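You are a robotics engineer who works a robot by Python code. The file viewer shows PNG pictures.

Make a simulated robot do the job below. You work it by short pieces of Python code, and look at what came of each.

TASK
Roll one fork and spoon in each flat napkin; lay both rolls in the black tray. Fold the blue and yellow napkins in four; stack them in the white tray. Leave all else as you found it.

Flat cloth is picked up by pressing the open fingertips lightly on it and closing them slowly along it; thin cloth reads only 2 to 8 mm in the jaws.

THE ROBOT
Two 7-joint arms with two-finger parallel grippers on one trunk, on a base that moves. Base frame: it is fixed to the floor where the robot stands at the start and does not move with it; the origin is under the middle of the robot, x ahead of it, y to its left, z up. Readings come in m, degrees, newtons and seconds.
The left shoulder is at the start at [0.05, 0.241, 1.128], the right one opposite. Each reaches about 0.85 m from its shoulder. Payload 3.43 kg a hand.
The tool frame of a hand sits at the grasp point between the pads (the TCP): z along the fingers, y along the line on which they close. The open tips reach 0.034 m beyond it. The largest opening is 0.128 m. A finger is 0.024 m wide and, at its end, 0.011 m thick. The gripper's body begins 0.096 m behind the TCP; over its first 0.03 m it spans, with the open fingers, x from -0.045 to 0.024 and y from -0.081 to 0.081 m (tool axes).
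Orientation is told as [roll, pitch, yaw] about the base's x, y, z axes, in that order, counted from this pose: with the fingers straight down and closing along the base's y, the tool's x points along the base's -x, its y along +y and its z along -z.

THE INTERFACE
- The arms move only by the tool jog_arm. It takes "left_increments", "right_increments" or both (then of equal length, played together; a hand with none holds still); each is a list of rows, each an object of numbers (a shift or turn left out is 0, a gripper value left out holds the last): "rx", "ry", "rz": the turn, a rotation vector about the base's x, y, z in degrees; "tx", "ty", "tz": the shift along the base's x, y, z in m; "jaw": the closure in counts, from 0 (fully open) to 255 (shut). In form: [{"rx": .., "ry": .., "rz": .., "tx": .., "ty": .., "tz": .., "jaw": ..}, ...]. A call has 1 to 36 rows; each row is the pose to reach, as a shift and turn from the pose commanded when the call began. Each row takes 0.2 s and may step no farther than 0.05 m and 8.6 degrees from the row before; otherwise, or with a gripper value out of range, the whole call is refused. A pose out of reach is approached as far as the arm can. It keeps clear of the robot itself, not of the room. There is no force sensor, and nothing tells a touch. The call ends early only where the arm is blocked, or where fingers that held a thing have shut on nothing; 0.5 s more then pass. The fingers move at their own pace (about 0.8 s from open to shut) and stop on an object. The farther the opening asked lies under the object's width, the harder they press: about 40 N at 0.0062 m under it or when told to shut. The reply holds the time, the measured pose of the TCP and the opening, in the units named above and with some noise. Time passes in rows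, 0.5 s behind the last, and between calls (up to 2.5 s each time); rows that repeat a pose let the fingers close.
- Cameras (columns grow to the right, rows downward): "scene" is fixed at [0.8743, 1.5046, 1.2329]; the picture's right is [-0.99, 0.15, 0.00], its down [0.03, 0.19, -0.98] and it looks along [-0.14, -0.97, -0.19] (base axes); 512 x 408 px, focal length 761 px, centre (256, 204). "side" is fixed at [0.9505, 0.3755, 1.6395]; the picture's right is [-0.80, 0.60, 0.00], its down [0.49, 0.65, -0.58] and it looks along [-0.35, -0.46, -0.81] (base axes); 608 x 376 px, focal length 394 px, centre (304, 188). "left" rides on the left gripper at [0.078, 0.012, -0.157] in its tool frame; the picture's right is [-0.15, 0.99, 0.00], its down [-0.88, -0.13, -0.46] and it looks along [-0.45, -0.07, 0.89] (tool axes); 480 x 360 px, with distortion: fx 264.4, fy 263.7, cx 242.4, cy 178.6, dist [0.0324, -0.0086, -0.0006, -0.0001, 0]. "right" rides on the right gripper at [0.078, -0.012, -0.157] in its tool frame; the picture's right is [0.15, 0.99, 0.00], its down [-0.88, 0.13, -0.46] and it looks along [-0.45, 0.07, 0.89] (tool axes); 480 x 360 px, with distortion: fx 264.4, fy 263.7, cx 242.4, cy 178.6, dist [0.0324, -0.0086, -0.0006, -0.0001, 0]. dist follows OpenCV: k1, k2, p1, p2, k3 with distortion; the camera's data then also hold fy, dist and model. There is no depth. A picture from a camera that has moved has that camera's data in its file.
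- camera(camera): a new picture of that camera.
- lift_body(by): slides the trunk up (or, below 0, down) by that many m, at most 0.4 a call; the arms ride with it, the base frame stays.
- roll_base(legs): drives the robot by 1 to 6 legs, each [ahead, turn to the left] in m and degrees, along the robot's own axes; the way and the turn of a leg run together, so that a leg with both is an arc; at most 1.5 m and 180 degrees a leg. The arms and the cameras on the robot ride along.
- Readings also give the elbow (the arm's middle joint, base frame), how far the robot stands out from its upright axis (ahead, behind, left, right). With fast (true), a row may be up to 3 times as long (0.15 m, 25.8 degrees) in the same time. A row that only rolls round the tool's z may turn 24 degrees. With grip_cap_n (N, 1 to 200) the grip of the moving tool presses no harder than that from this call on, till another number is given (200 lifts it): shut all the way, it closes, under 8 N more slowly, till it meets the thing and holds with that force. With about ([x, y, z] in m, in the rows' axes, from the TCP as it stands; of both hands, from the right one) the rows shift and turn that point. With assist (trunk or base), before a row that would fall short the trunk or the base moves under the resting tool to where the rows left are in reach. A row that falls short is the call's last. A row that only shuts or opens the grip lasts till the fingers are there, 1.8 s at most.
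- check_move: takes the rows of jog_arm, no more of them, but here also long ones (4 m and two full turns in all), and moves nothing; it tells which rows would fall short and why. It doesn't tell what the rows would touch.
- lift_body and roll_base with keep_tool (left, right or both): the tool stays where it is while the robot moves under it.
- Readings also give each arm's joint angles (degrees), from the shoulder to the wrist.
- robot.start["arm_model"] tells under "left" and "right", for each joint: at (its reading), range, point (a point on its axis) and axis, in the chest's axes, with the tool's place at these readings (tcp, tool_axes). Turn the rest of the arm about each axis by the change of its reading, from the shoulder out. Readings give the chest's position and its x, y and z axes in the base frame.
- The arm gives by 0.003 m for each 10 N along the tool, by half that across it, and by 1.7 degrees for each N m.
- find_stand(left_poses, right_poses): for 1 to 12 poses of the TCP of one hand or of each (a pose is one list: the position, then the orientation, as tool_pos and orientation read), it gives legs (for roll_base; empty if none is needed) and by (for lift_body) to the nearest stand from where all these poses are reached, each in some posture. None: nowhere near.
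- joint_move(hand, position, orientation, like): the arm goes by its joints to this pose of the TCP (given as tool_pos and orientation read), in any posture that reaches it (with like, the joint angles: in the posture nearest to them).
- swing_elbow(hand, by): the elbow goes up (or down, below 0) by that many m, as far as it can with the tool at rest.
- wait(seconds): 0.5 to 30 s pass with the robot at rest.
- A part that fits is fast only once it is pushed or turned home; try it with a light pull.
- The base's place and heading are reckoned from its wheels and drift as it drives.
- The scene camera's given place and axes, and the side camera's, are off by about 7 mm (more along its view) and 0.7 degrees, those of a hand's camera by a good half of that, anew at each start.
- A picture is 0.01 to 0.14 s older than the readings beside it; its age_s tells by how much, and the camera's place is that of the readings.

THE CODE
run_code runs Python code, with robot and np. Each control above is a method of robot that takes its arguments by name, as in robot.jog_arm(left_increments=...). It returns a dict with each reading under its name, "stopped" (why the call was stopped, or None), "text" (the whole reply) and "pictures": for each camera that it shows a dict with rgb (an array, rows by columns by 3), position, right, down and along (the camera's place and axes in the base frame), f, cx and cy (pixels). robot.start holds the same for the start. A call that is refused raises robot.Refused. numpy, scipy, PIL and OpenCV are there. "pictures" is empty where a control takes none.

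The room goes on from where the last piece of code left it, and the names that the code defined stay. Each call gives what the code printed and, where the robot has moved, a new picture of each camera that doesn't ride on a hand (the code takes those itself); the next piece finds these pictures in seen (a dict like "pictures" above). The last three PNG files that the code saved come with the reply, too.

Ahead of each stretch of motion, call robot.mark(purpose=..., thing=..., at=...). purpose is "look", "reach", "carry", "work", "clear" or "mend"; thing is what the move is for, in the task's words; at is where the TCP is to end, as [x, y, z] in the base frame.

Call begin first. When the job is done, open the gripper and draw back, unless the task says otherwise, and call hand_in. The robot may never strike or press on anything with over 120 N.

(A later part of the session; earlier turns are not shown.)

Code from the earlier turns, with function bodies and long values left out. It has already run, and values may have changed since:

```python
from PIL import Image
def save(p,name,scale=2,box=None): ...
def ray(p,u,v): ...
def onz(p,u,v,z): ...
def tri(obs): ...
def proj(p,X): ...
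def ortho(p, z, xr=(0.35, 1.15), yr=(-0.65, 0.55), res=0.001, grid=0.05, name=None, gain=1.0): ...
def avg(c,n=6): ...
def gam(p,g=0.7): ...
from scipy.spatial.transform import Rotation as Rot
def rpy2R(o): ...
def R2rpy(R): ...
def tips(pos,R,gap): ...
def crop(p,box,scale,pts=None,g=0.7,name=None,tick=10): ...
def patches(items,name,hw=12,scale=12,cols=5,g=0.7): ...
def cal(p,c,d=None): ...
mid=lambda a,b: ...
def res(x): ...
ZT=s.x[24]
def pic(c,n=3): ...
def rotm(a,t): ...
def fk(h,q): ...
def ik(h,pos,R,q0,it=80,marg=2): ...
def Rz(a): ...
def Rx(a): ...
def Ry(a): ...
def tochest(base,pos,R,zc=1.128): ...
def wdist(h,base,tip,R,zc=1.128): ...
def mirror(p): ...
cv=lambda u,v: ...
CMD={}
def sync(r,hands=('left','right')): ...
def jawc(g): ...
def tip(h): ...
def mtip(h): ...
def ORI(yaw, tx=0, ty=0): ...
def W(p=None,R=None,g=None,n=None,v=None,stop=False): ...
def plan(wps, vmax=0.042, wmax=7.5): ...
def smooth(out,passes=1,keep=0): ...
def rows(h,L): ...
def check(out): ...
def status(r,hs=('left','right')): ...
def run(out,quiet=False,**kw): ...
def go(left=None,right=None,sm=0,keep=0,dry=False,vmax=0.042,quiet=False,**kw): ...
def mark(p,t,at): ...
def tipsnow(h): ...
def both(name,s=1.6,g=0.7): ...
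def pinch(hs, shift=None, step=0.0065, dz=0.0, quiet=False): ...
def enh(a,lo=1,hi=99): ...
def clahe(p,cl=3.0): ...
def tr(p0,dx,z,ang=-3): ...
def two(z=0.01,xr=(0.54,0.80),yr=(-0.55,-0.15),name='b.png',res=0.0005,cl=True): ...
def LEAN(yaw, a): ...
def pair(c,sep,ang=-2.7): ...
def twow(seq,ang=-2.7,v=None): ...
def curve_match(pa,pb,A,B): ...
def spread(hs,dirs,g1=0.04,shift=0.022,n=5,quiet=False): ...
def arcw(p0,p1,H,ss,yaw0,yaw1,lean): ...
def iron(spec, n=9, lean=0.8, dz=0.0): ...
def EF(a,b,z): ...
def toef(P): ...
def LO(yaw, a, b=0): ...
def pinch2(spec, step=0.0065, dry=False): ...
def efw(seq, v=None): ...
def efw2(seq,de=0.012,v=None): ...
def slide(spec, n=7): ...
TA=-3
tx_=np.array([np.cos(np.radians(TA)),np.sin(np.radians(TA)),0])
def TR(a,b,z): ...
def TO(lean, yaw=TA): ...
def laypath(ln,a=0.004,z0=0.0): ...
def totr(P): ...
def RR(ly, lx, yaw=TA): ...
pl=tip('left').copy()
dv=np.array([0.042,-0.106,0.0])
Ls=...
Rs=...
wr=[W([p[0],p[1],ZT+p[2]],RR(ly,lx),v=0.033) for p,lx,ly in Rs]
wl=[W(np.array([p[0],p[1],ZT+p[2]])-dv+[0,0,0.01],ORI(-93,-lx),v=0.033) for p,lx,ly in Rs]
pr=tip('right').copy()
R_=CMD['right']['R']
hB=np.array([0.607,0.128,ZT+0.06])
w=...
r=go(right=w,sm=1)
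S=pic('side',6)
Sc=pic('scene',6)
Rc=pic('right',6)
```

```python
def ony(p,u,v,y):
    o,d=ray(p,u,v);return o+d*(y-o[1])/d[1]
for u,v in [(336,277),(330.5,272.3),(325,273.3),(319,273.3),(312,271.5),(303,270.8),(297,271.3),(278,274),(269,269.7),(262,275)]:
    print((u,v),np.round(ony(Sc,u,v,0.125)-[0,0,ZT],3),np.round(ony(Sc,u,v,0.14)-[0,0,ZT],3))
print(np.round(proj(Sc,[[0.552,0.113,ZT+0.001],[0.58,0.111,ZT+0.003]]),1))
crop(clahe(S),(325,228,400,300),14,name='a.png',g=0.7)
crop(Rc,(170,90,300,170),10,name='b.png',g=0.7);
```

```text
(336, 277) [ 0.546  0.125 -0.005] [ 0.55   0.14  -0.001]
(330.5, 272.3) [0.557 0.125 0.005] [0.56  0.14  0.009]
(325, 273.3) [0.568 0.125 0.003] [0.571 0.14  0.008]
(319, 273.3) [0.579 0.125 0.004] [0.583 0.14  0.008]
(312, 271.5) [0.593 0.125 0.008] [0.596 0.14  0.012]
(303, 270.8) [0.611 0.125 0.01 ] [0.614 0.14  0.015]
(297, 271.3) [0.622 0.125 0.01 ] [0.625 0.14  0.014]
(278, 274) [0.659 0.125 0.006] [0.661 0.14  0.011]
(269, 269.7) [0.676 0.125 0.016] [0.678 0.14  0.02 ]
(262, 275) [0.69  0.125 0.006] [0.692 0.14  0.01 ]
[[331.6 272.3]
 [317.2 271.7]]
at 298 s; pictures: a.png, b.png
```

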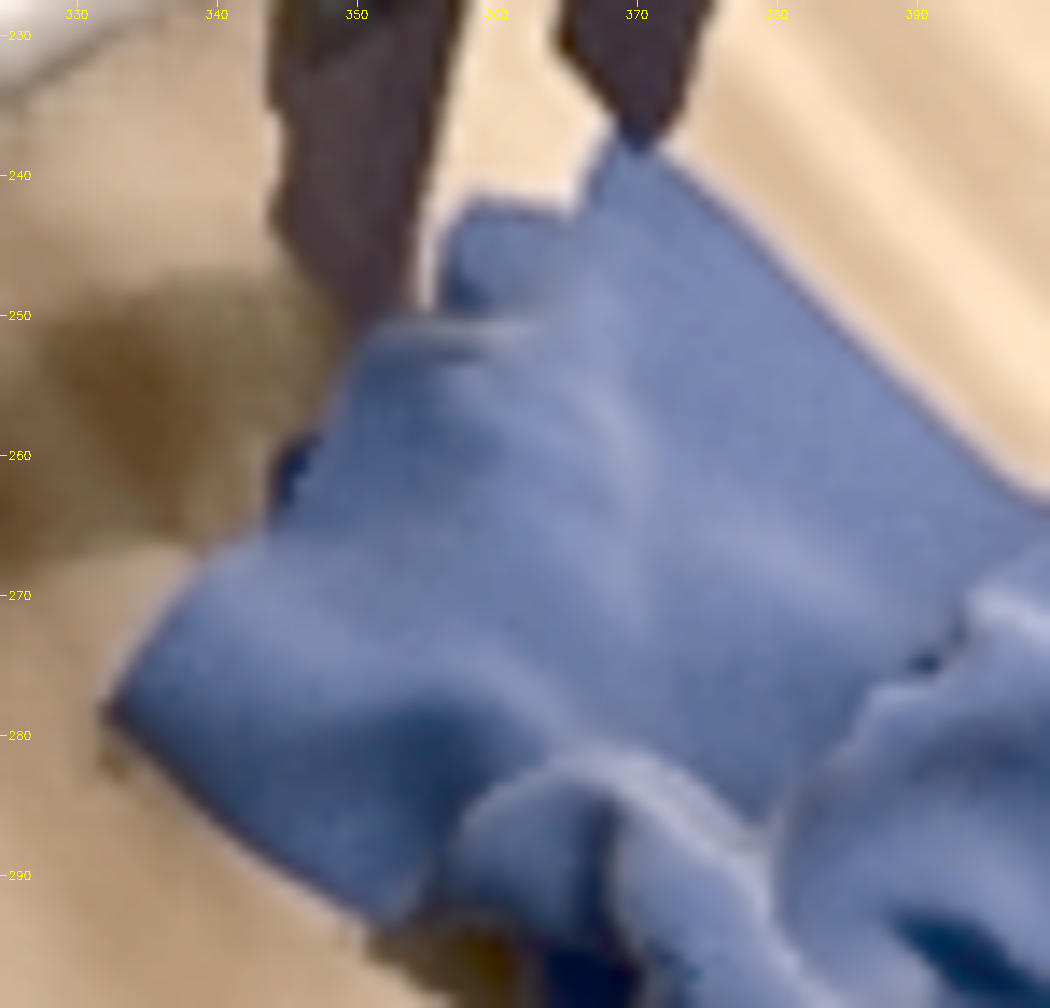

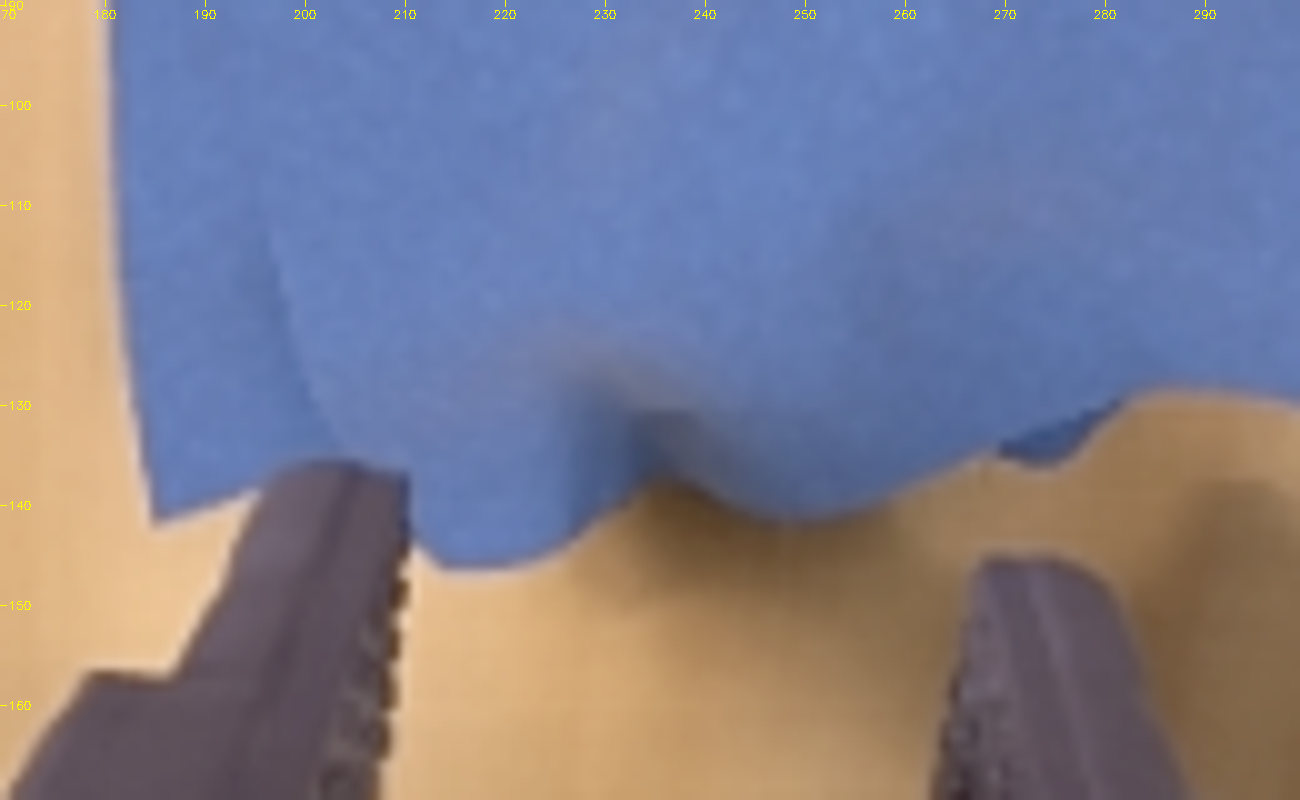

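```python
gB=np.array([0.6005,0.130,0.8208])
mark('mend','blue napkin',gB+[0,0,0.034])
r=go(right=[W(gB+[0,0,0.014],ORI(-93),g=0.042,n=2),W(gB,ORI(-93),n=2)])
r=pinch2({'right':(0.011*tx_,None)})
pr=tip('right').copy();pl=tip('left').copy()
r=go(right=[W(pr+[-0.002,-0.004,0.025],ORI(-93),n=2),W(pr+[-0.014,-0.018,0.07],ORI(-93,-3),n=2)],left=[W(pl+[0.004,0,0.012],ORI(-93),n=2),W(pl+[0.02,0,0.042],ORI(-93,-3),n=2)])
S=pic('side',4);Sc=pic('scene',6);Lc,Rc=both('a.png',g=0.8)
crop(Sc,(245,215,385,320),9,name='b.png',g=0.55)
crop(S,(300,195,480,376),5.5,name='c.png',g=0.55);
```

```text
right tip [0.6005 0.13   0.8219] err mm [-0.1 -0.1  1.1] deg 0.3 gap 0.0423 q [102.3, -10.9, -109.6, 80.2, -73.7, 70.9, 9.6] elb [0.613, -0.157, 1.184]
  t 299.4 chest [0.2443, -0.0568, 1.1262] base [0.2453, -0.0579, 10.1] stopped None
  right tip [0.6103 0.1297 0.822 ] err mm [-1.1  0.3  1.2] deg 0.1 gap 0.0036 q [101.8, -10.8, -109.6, 78.2, -73.4, 71.6, 7.4] elb [0.614, -0.157, 1.181]
  t 301.6 chest [0.2442, -0.0568, 1.1262] base [0.2453, -0.0579, 10.1] stopped None
  left tip [0.5936 0.3337 0.8917] err mm [ 0.6 -0.3  0.3] deg 0.0 gap 0.0018 q [94.4, 69.7, -88.5, 115.3, 92.0, -92.0, -57.5] elb [0.324, 0.491, 1.137]
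  right tip [0.5981 0.111  0.8913] err mm [ 0.6 -0.3  0.5] deg 0.2 gap 0.0033 q [111.5, -6.9, -105.0, 87.4, -70.2, 75.1, 12.2] elb [0.608, -0.179, 1.233]
  t 303.0 chest [0.2446, -0.0568, 1.1265] base [0.2453, -0.0579, 10.1] stopped None
at 303 s; pictures: scene, side, a.png, b.png, c.png
```

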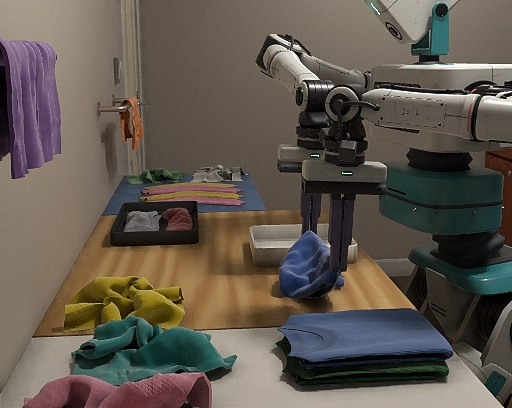

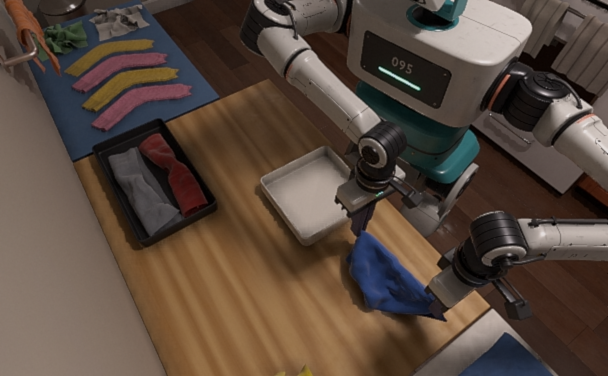

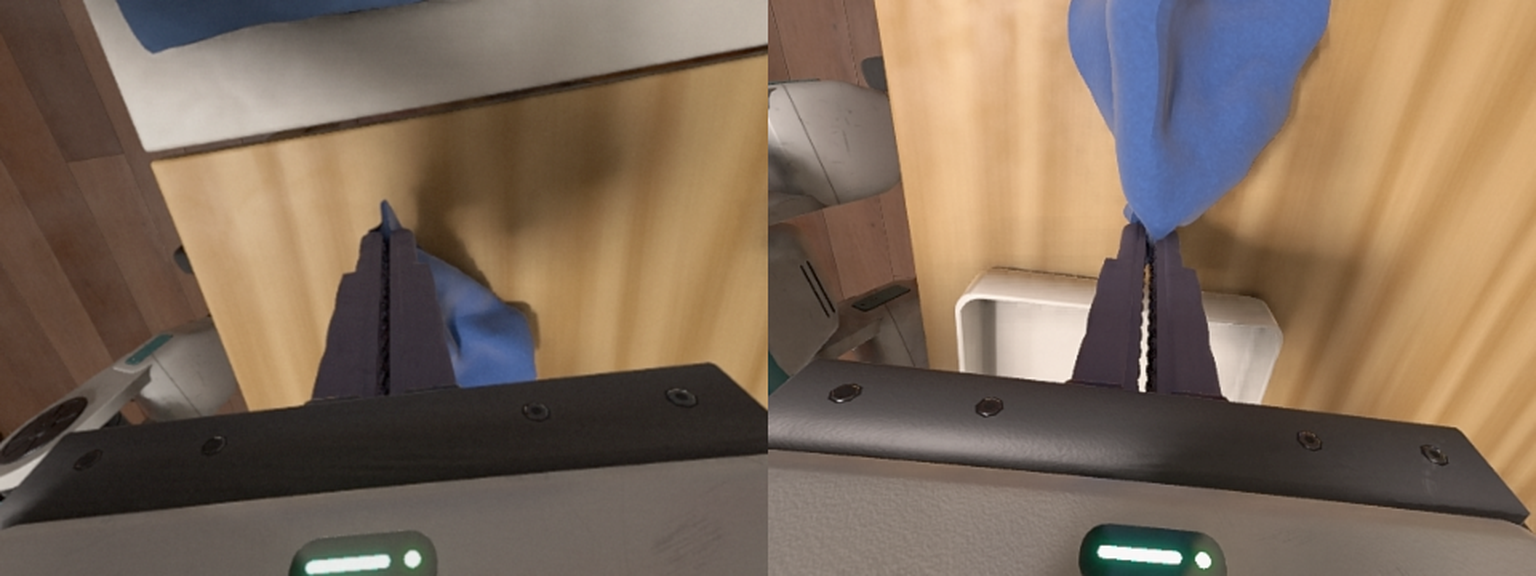

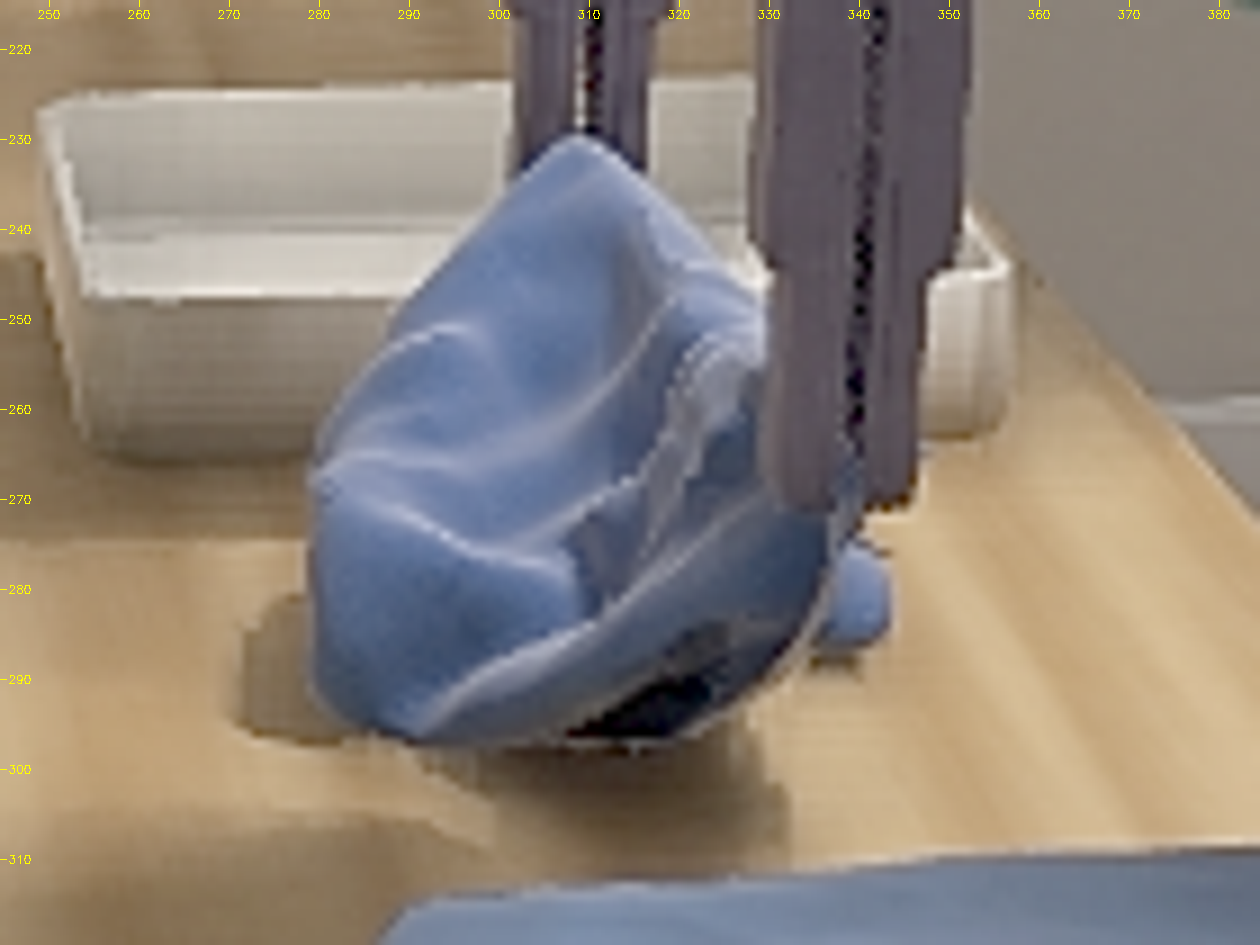

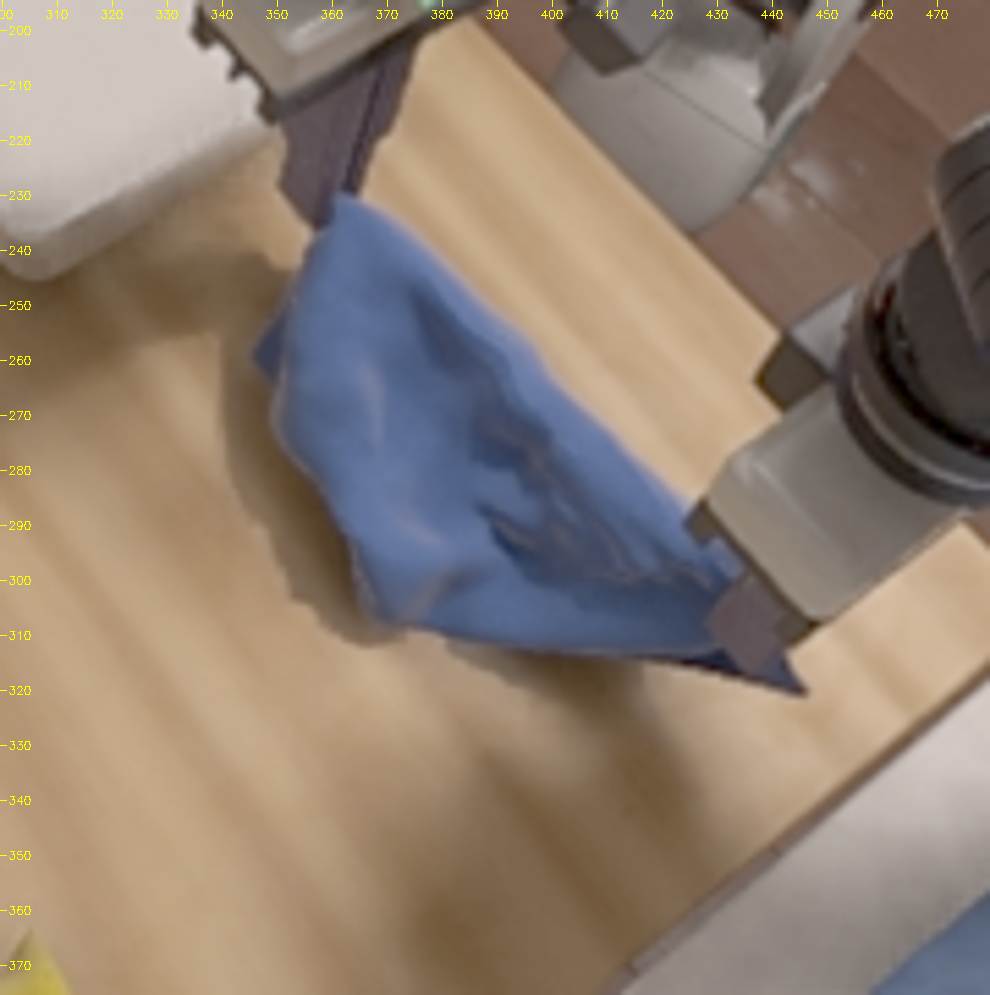

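```python
def xw(seq,v=0.03,yc=0.2225,x0=0.595):
    # (x,z,sep,lean toward the robot[,dx left,dx right]); the pair is square with the table
    wl=[];wr=[]
    for s in seq:
        x,z,sep,ln=s[:4];dl_,dr_=(s[4:6] if len(s)>4 else (0,0));c=np.array([x,yc-(x-x0)*0.047,ZT+z]);d=np.array([0.047,0.999,0])*sep/2
        wl.append(W(c+d+[dl_,0,0],ORI(-92.7,-ln),v=v));wr.append(W(c-d+[dr_,0,0],ORI(-92.7,-ln),v=v))
    return wl,wr
wl,wr=xw([(0.592,0.14,0.223,8),(0.585,0.21,0.224,14),(0.58,0.265,0.224,19)])
r=go(left=wl,right=wr,dry=True);assert 'every row' in r['text'],r['text']
mark('mend','blue napkin',wl[-1]['p']+[0,0,0.034])
r=go(left=wl,right=wr,sm=1)
S=pic('side',4);Sc=pic('scene',6);Lc,Rc=both('a.png',g=0.8)
crop(Sc,(235,120,405,320),5,name='b.png',g=0.55)
crop(S,(300,175,500,376),5,name='c.png',g=0.55);
```

```text
check (8 rows): every row is in reach
  left tip [0.5851 0.3349 1.0846] err mm [-0.1 -0.2  0.2] deg 0.1 gap 0.0018 q [114.1, 72.1, -73.4, 116.0, 103.9, -106.4, -55.5] elb [0.299, 0.492, 1.178]
  right tip [0.575  0.1104 1.0845] err mm [ 0.1 -0.9  0. ] deg 0.3 gap 0.0033 q [134.2, -7.8, -89.8, 86.0, -64.6, 91.9, 15.8] elb [0.54, -0.186, 1.339]
  t 305.6 chest [0.2445, -0.0566, 1.1265] base [0.2453, -0.0579, 10.1] stopped None
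at 306 s; pictures: scene, side, a.png, b.png, c.png
```

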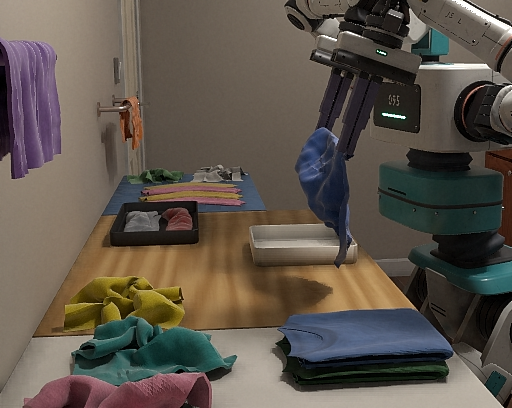

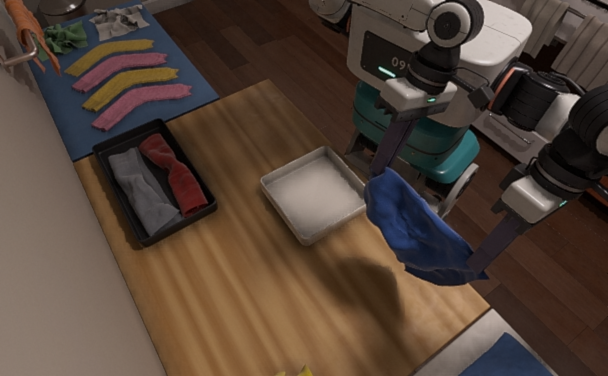

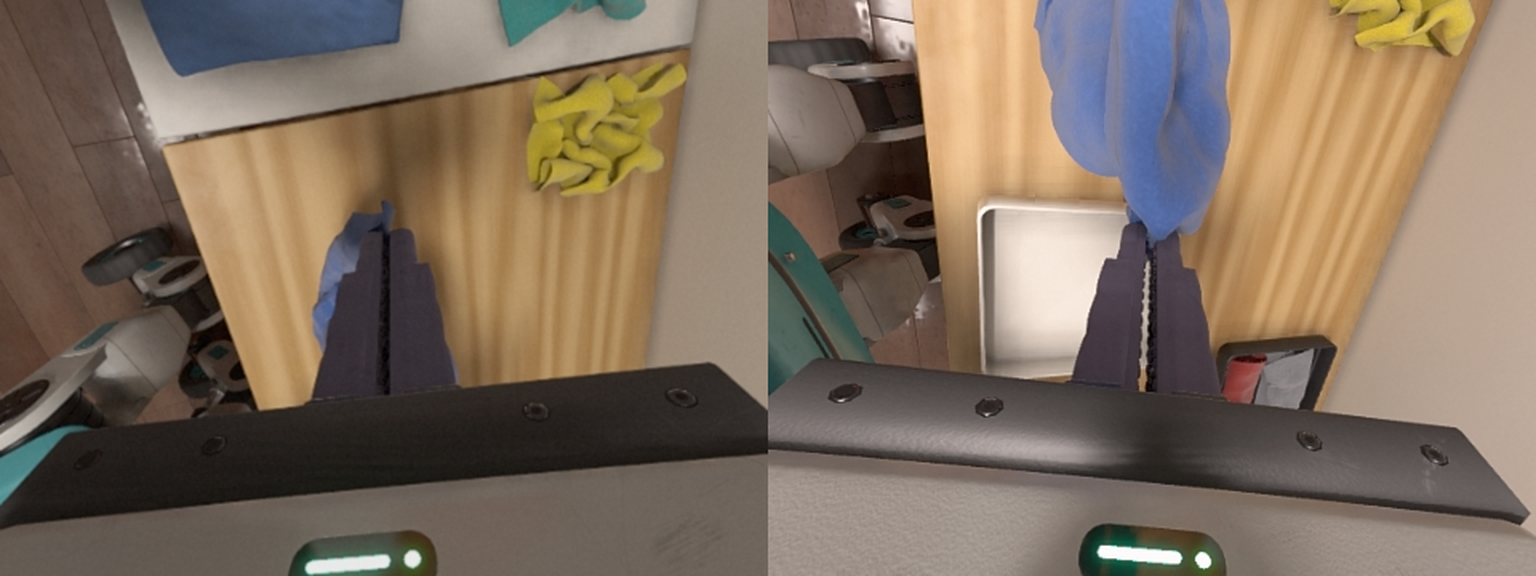

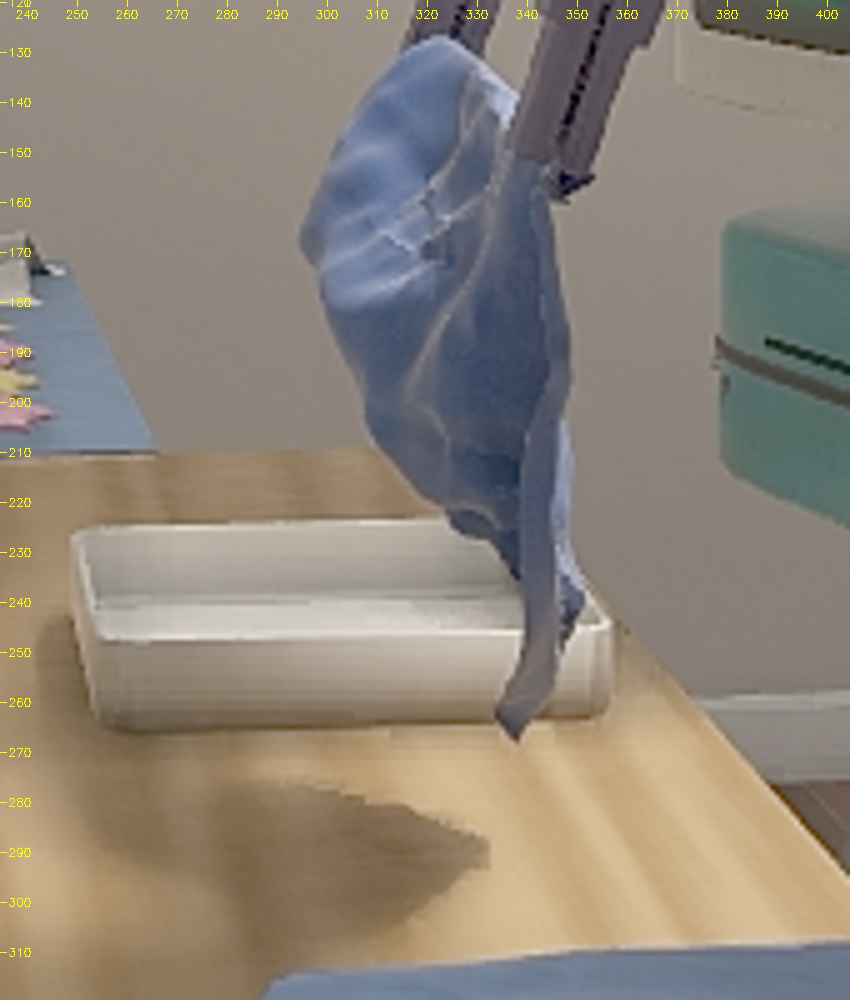

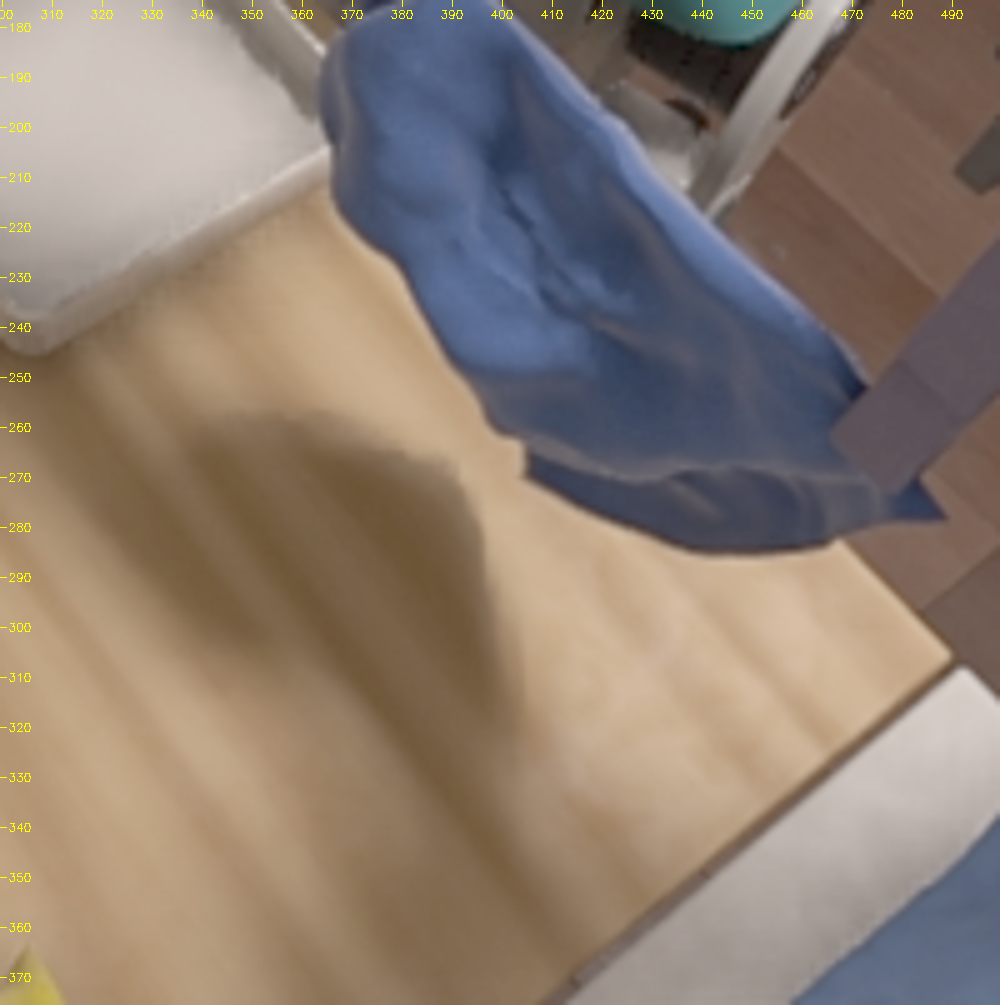

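```python
def RY(ly,lx,yaw=-92.7):
    # body leans toward -y by ly (about x), then toward the robot by lx
    return Rot.from_rotvec(np.radians([0,-lx,0])).as_matrix()@Rot.from_rotvec(np.radians(ly)*tx_).as_matrix()@ORI(yaw)
L0=tip('left').copy();L1=np.array([0.605,0.305,ZT+0.335]);wl=[];wr=[]
for s in (0.25,0.5,0.75,1):
    pl=L0+(L1-L0)*s;th=np.radians(76*s);rr=0.224-0.008*s
    pr=pl+np.array([-0.01*(1-s),-rr*np.cos(th),-rr*np.sin(th)])
    wl.append(W(pl,RY(18*s,19+7*s),v=0.035));wr.append(W(pr,RY(66*s,19*(1-s)),v=0.035))
print(wr[-1]['p'])
r=go(left=wl,right=wr,dry=True);print(r['text'][:500])
```

```text
[0.605  0.2527 0.9449]
check (12 rows): every row is in reach
every row is in reach
at 306 s; pictures: scene, side
```

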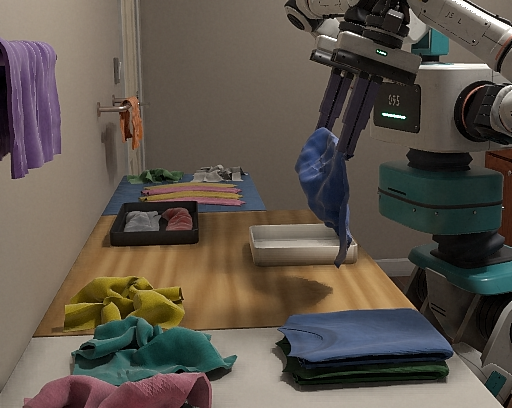

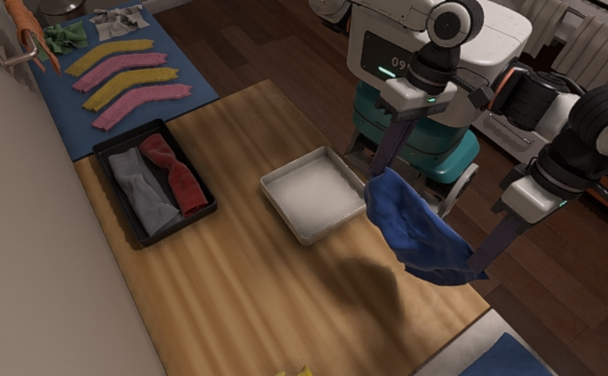

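```python
mark('mend','blue napkin',wr[-1]['p']-wr[-1]['R'][:,2]*0.034)
r=go(left=wl,right=wr,sm=1)
r=go(right=[W(tip('right')+[0,-0.002,0],None,g=0.075,n=3)])
S=pic('side',4);Sc=pic('scene',4);Lc,Rc=both('a.png',g=0.8)
crop(Sc,(235,80,405,320),4.3,name='b.png',g=0.55)
crop(S,(300,150,520,376),4.5,name='c.png',g=0.55);
```

```text
left tip [0.6052 0.305  1.1545] err mm [ 0.2 -0.   0. ] deg 0.1 gap 0.0018 q [135.8, 55.5, -88.6, 117.4, 98.8, -110.4, -40.6] elb [0.339, 0.454, 1.264]
  right tip [0.6053 0.2525 0.9444] err mm [ 0.3 -0.2 -0.5] deg 0.2 gap 0.0033 q [82.9, 14.4, -96.4, 107.2, -139.1, 24.4, 44.0] elb [0.644, -0.288, 1.087]
  t 309.2 chest [0.2443, -0.0565, 1.1264] base [0.2453, -0.0579, 10.1] stopped None
  right tip [0.6052 0.2503 0.9449] err mm [ 0.1 -0.4  0.1] deg 0.3 gap 0.0744 q [83.3, 14.7, -96.4, 107.6, -138.5, 24.6, 43.8] elb [0.645, -0.29, 1.088]
  t 310.9 chest [0.2445, -0.0567, 1.1264] base [0.2453, -0.0579, 10.1] stopped None
at 313 s; pictures: scene, side, a.png, b.png, c.png
```

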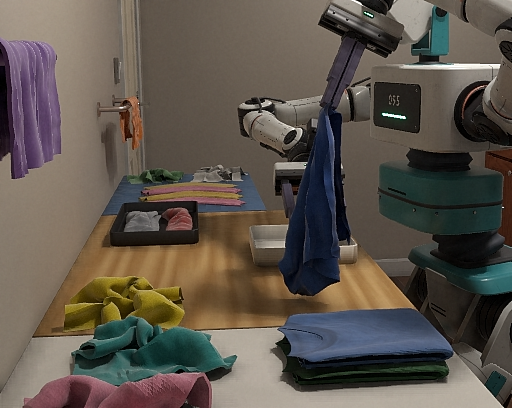

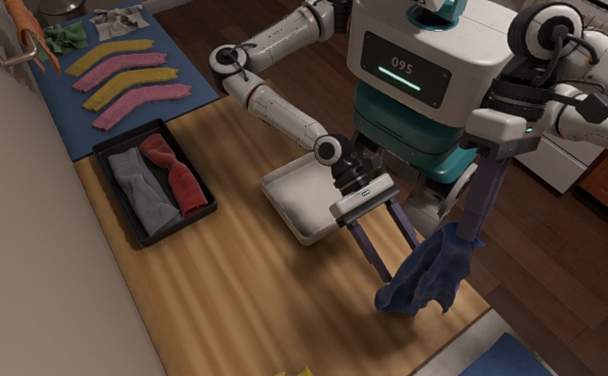

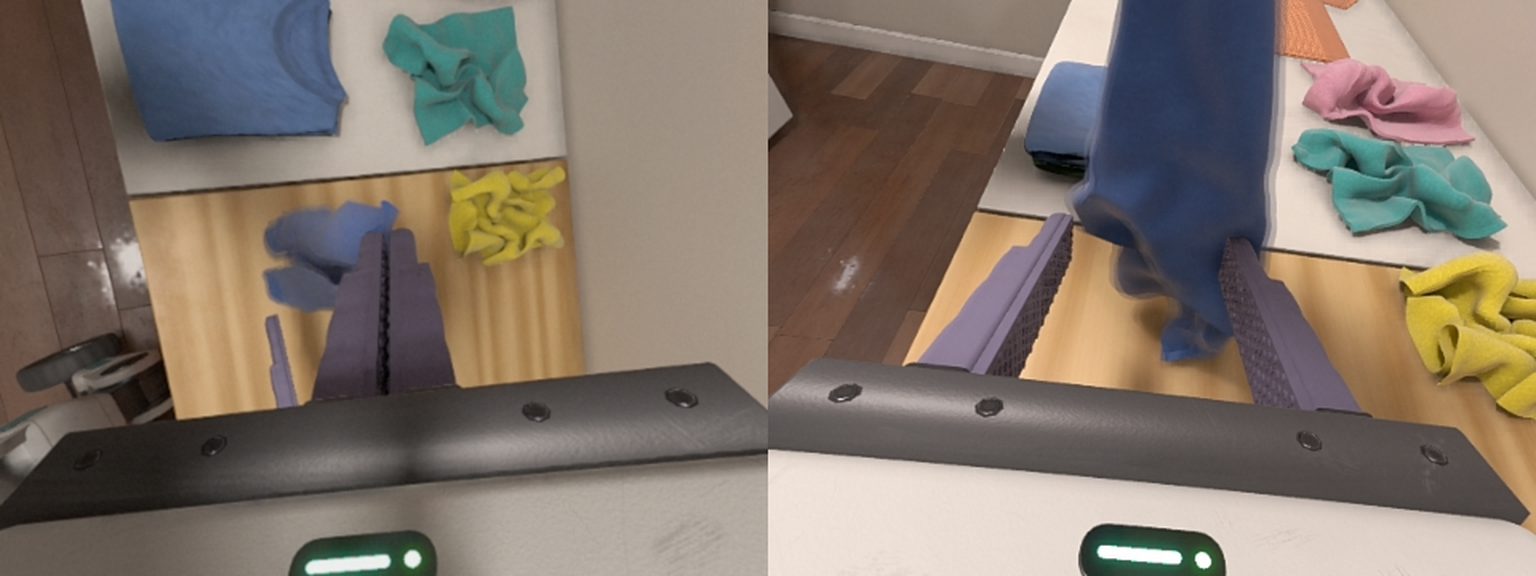

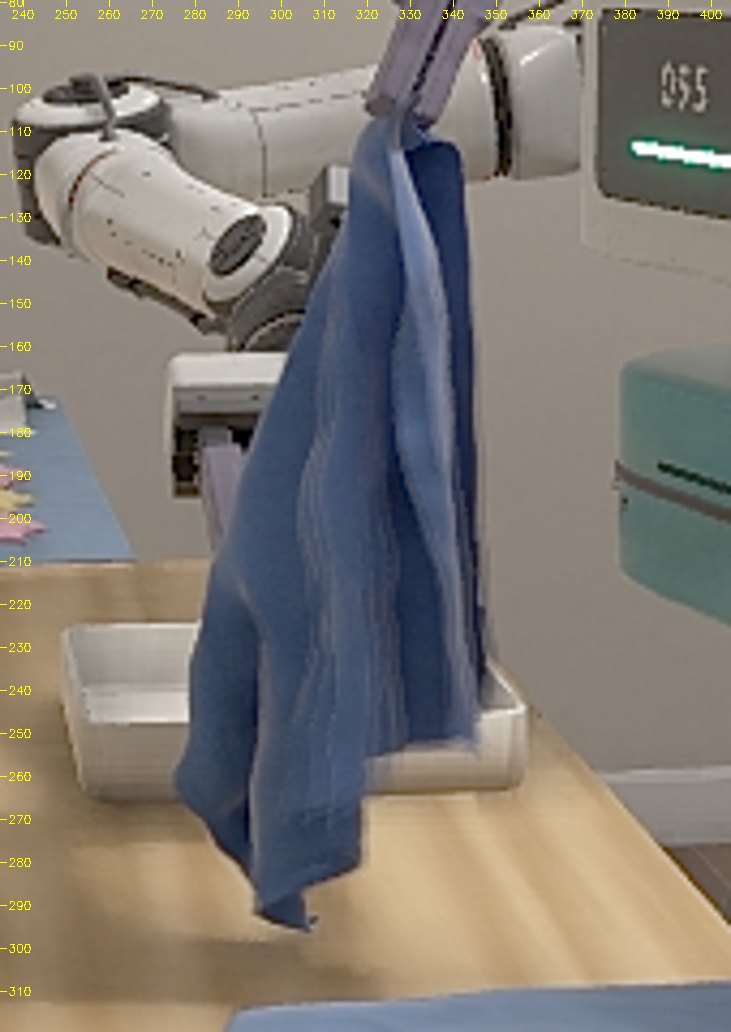

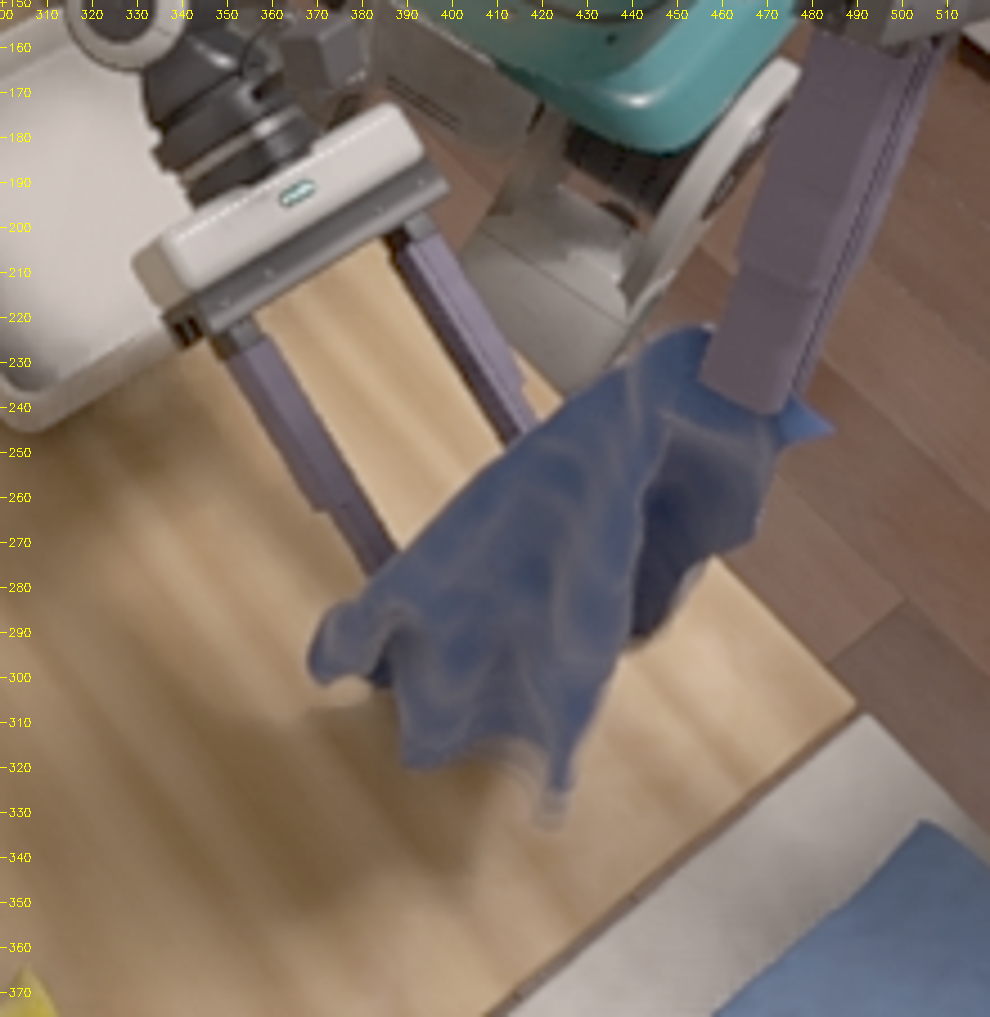

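```python
Rc=pic('right',4);Lc=pic('left',4);S=pic('side',4);Sc=pic('scene',4)
crop(clahe(Rc),(160,20,340,240),5,name='a.png',g=0.55)
crop(clahe(Lc),(150,110,270,260),7,name='b.png',g=0.7)
crop(clahe(Sc),(270,160,370,305),7.5,name='c.png',g=0.55);
```

```text
at 315 s; pictures: a.png, b.png, c.png
```

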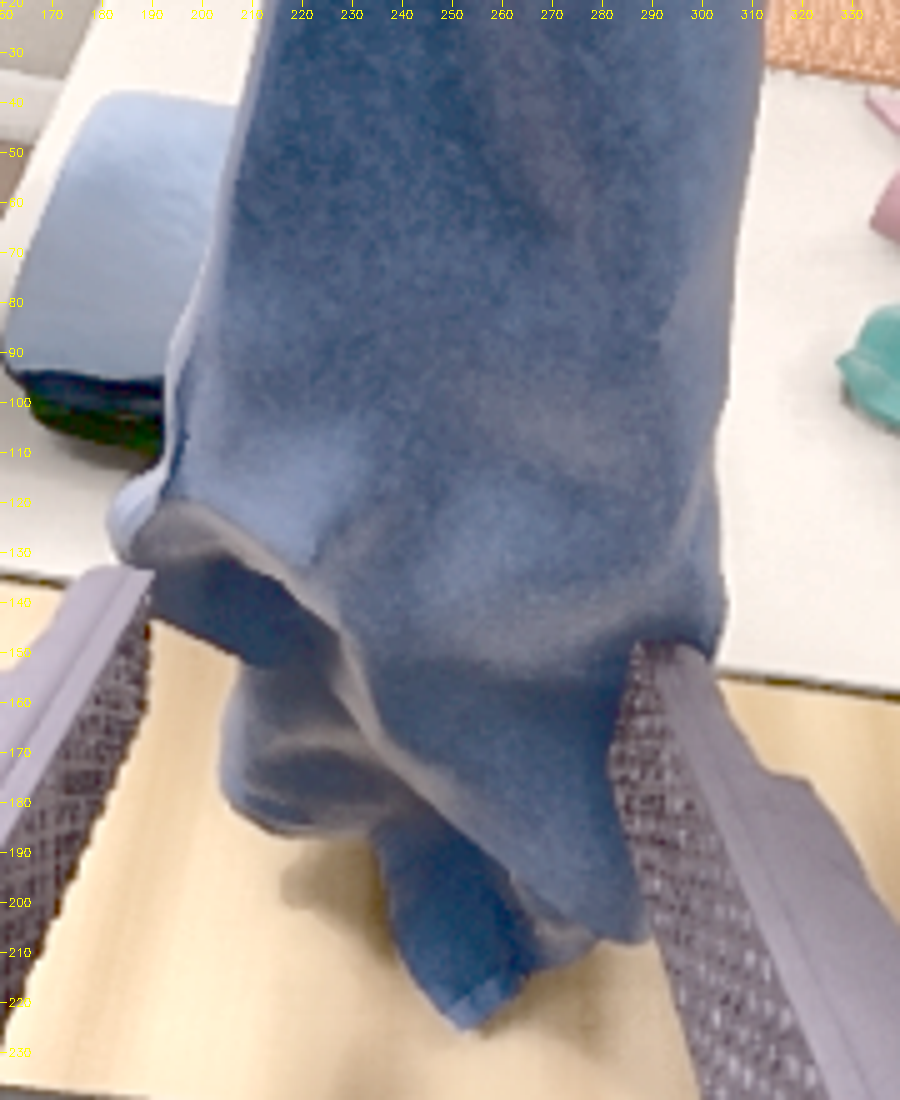

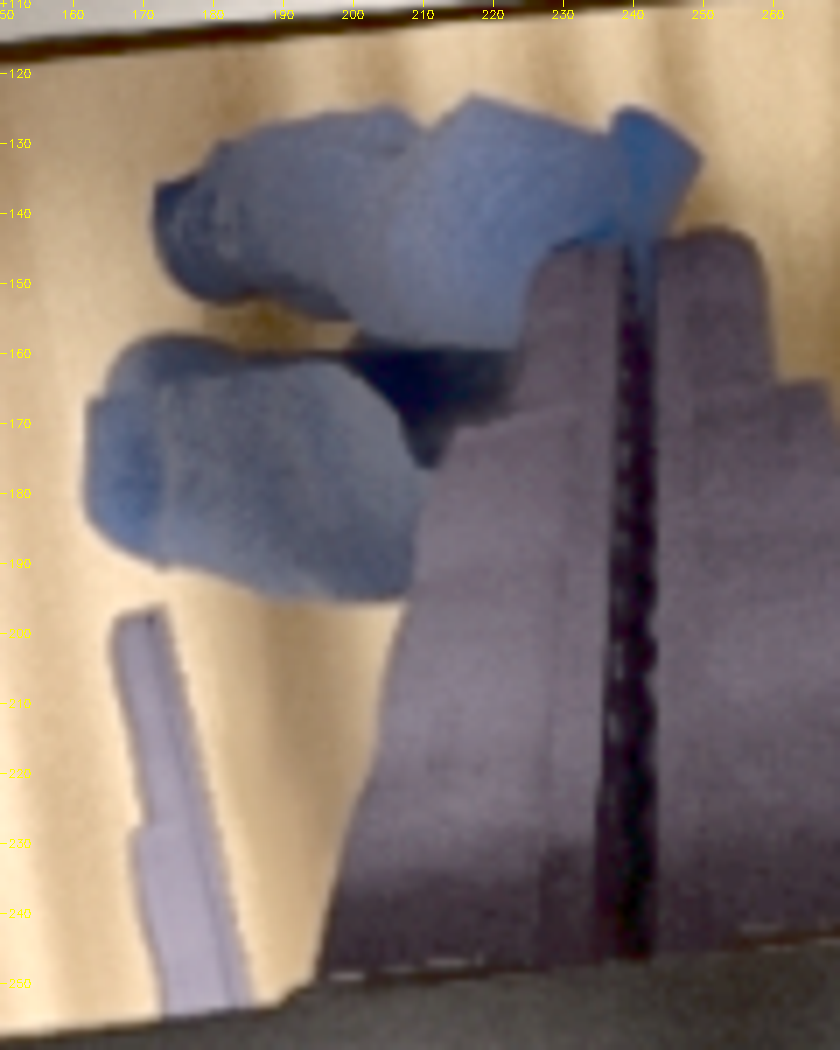

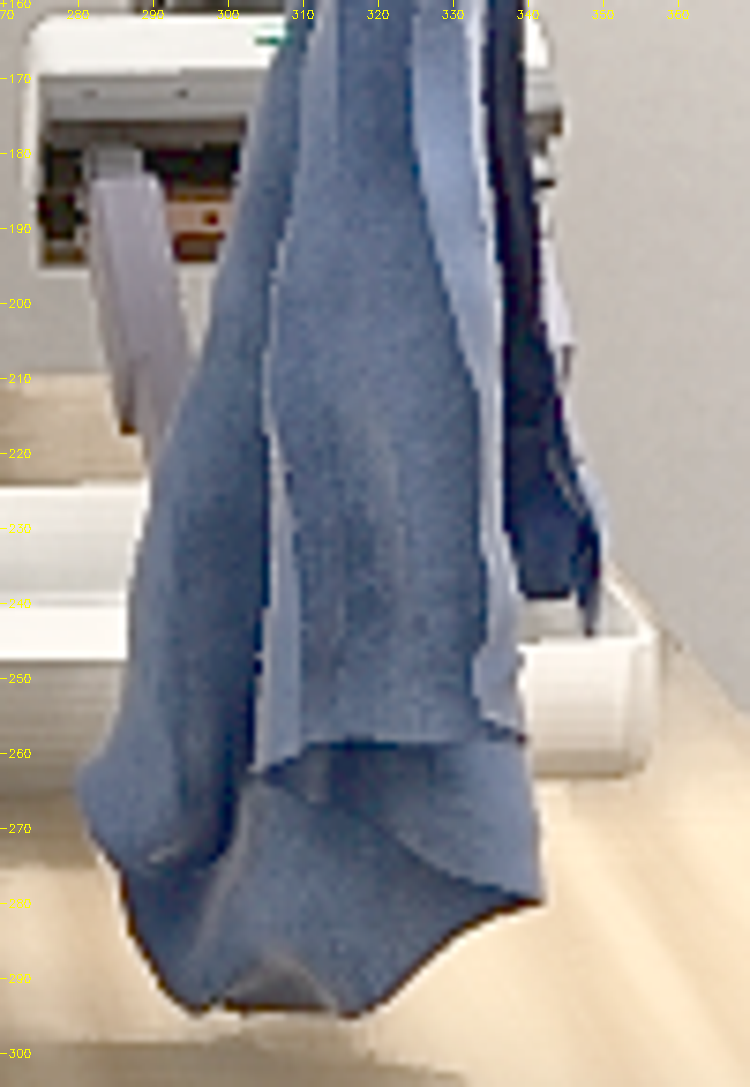

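```python
Rc0,Lc0=Rc,Lc
Rc=pic('right',4);Lc=pic('left',4);S=pic('side',6);Sc=pic('scene',6)
print(np.abs(Rc['rgb'][:230,170:320].astype(float)-Rc0['rgb'][:230,170:320]).mean())
crop(clahe(Rc),(170,60,270,190),8,name='a.png',g=0.55)
crop(clahe(S),(360,215,495,345),7.5,name='b.png',g=0.6)
im1=crop(clahe(Sc),(315,195,365,290),10,g=0.55);im2=crop(clahe(Lc),(150,115,230,210),10,g=0.7)
Image.fromarray(np.hstack([im1,im2])).save('c.png')
```

```text
0.7999227053140097
at 315 s; pictures: a.png, b.png, c.png
```

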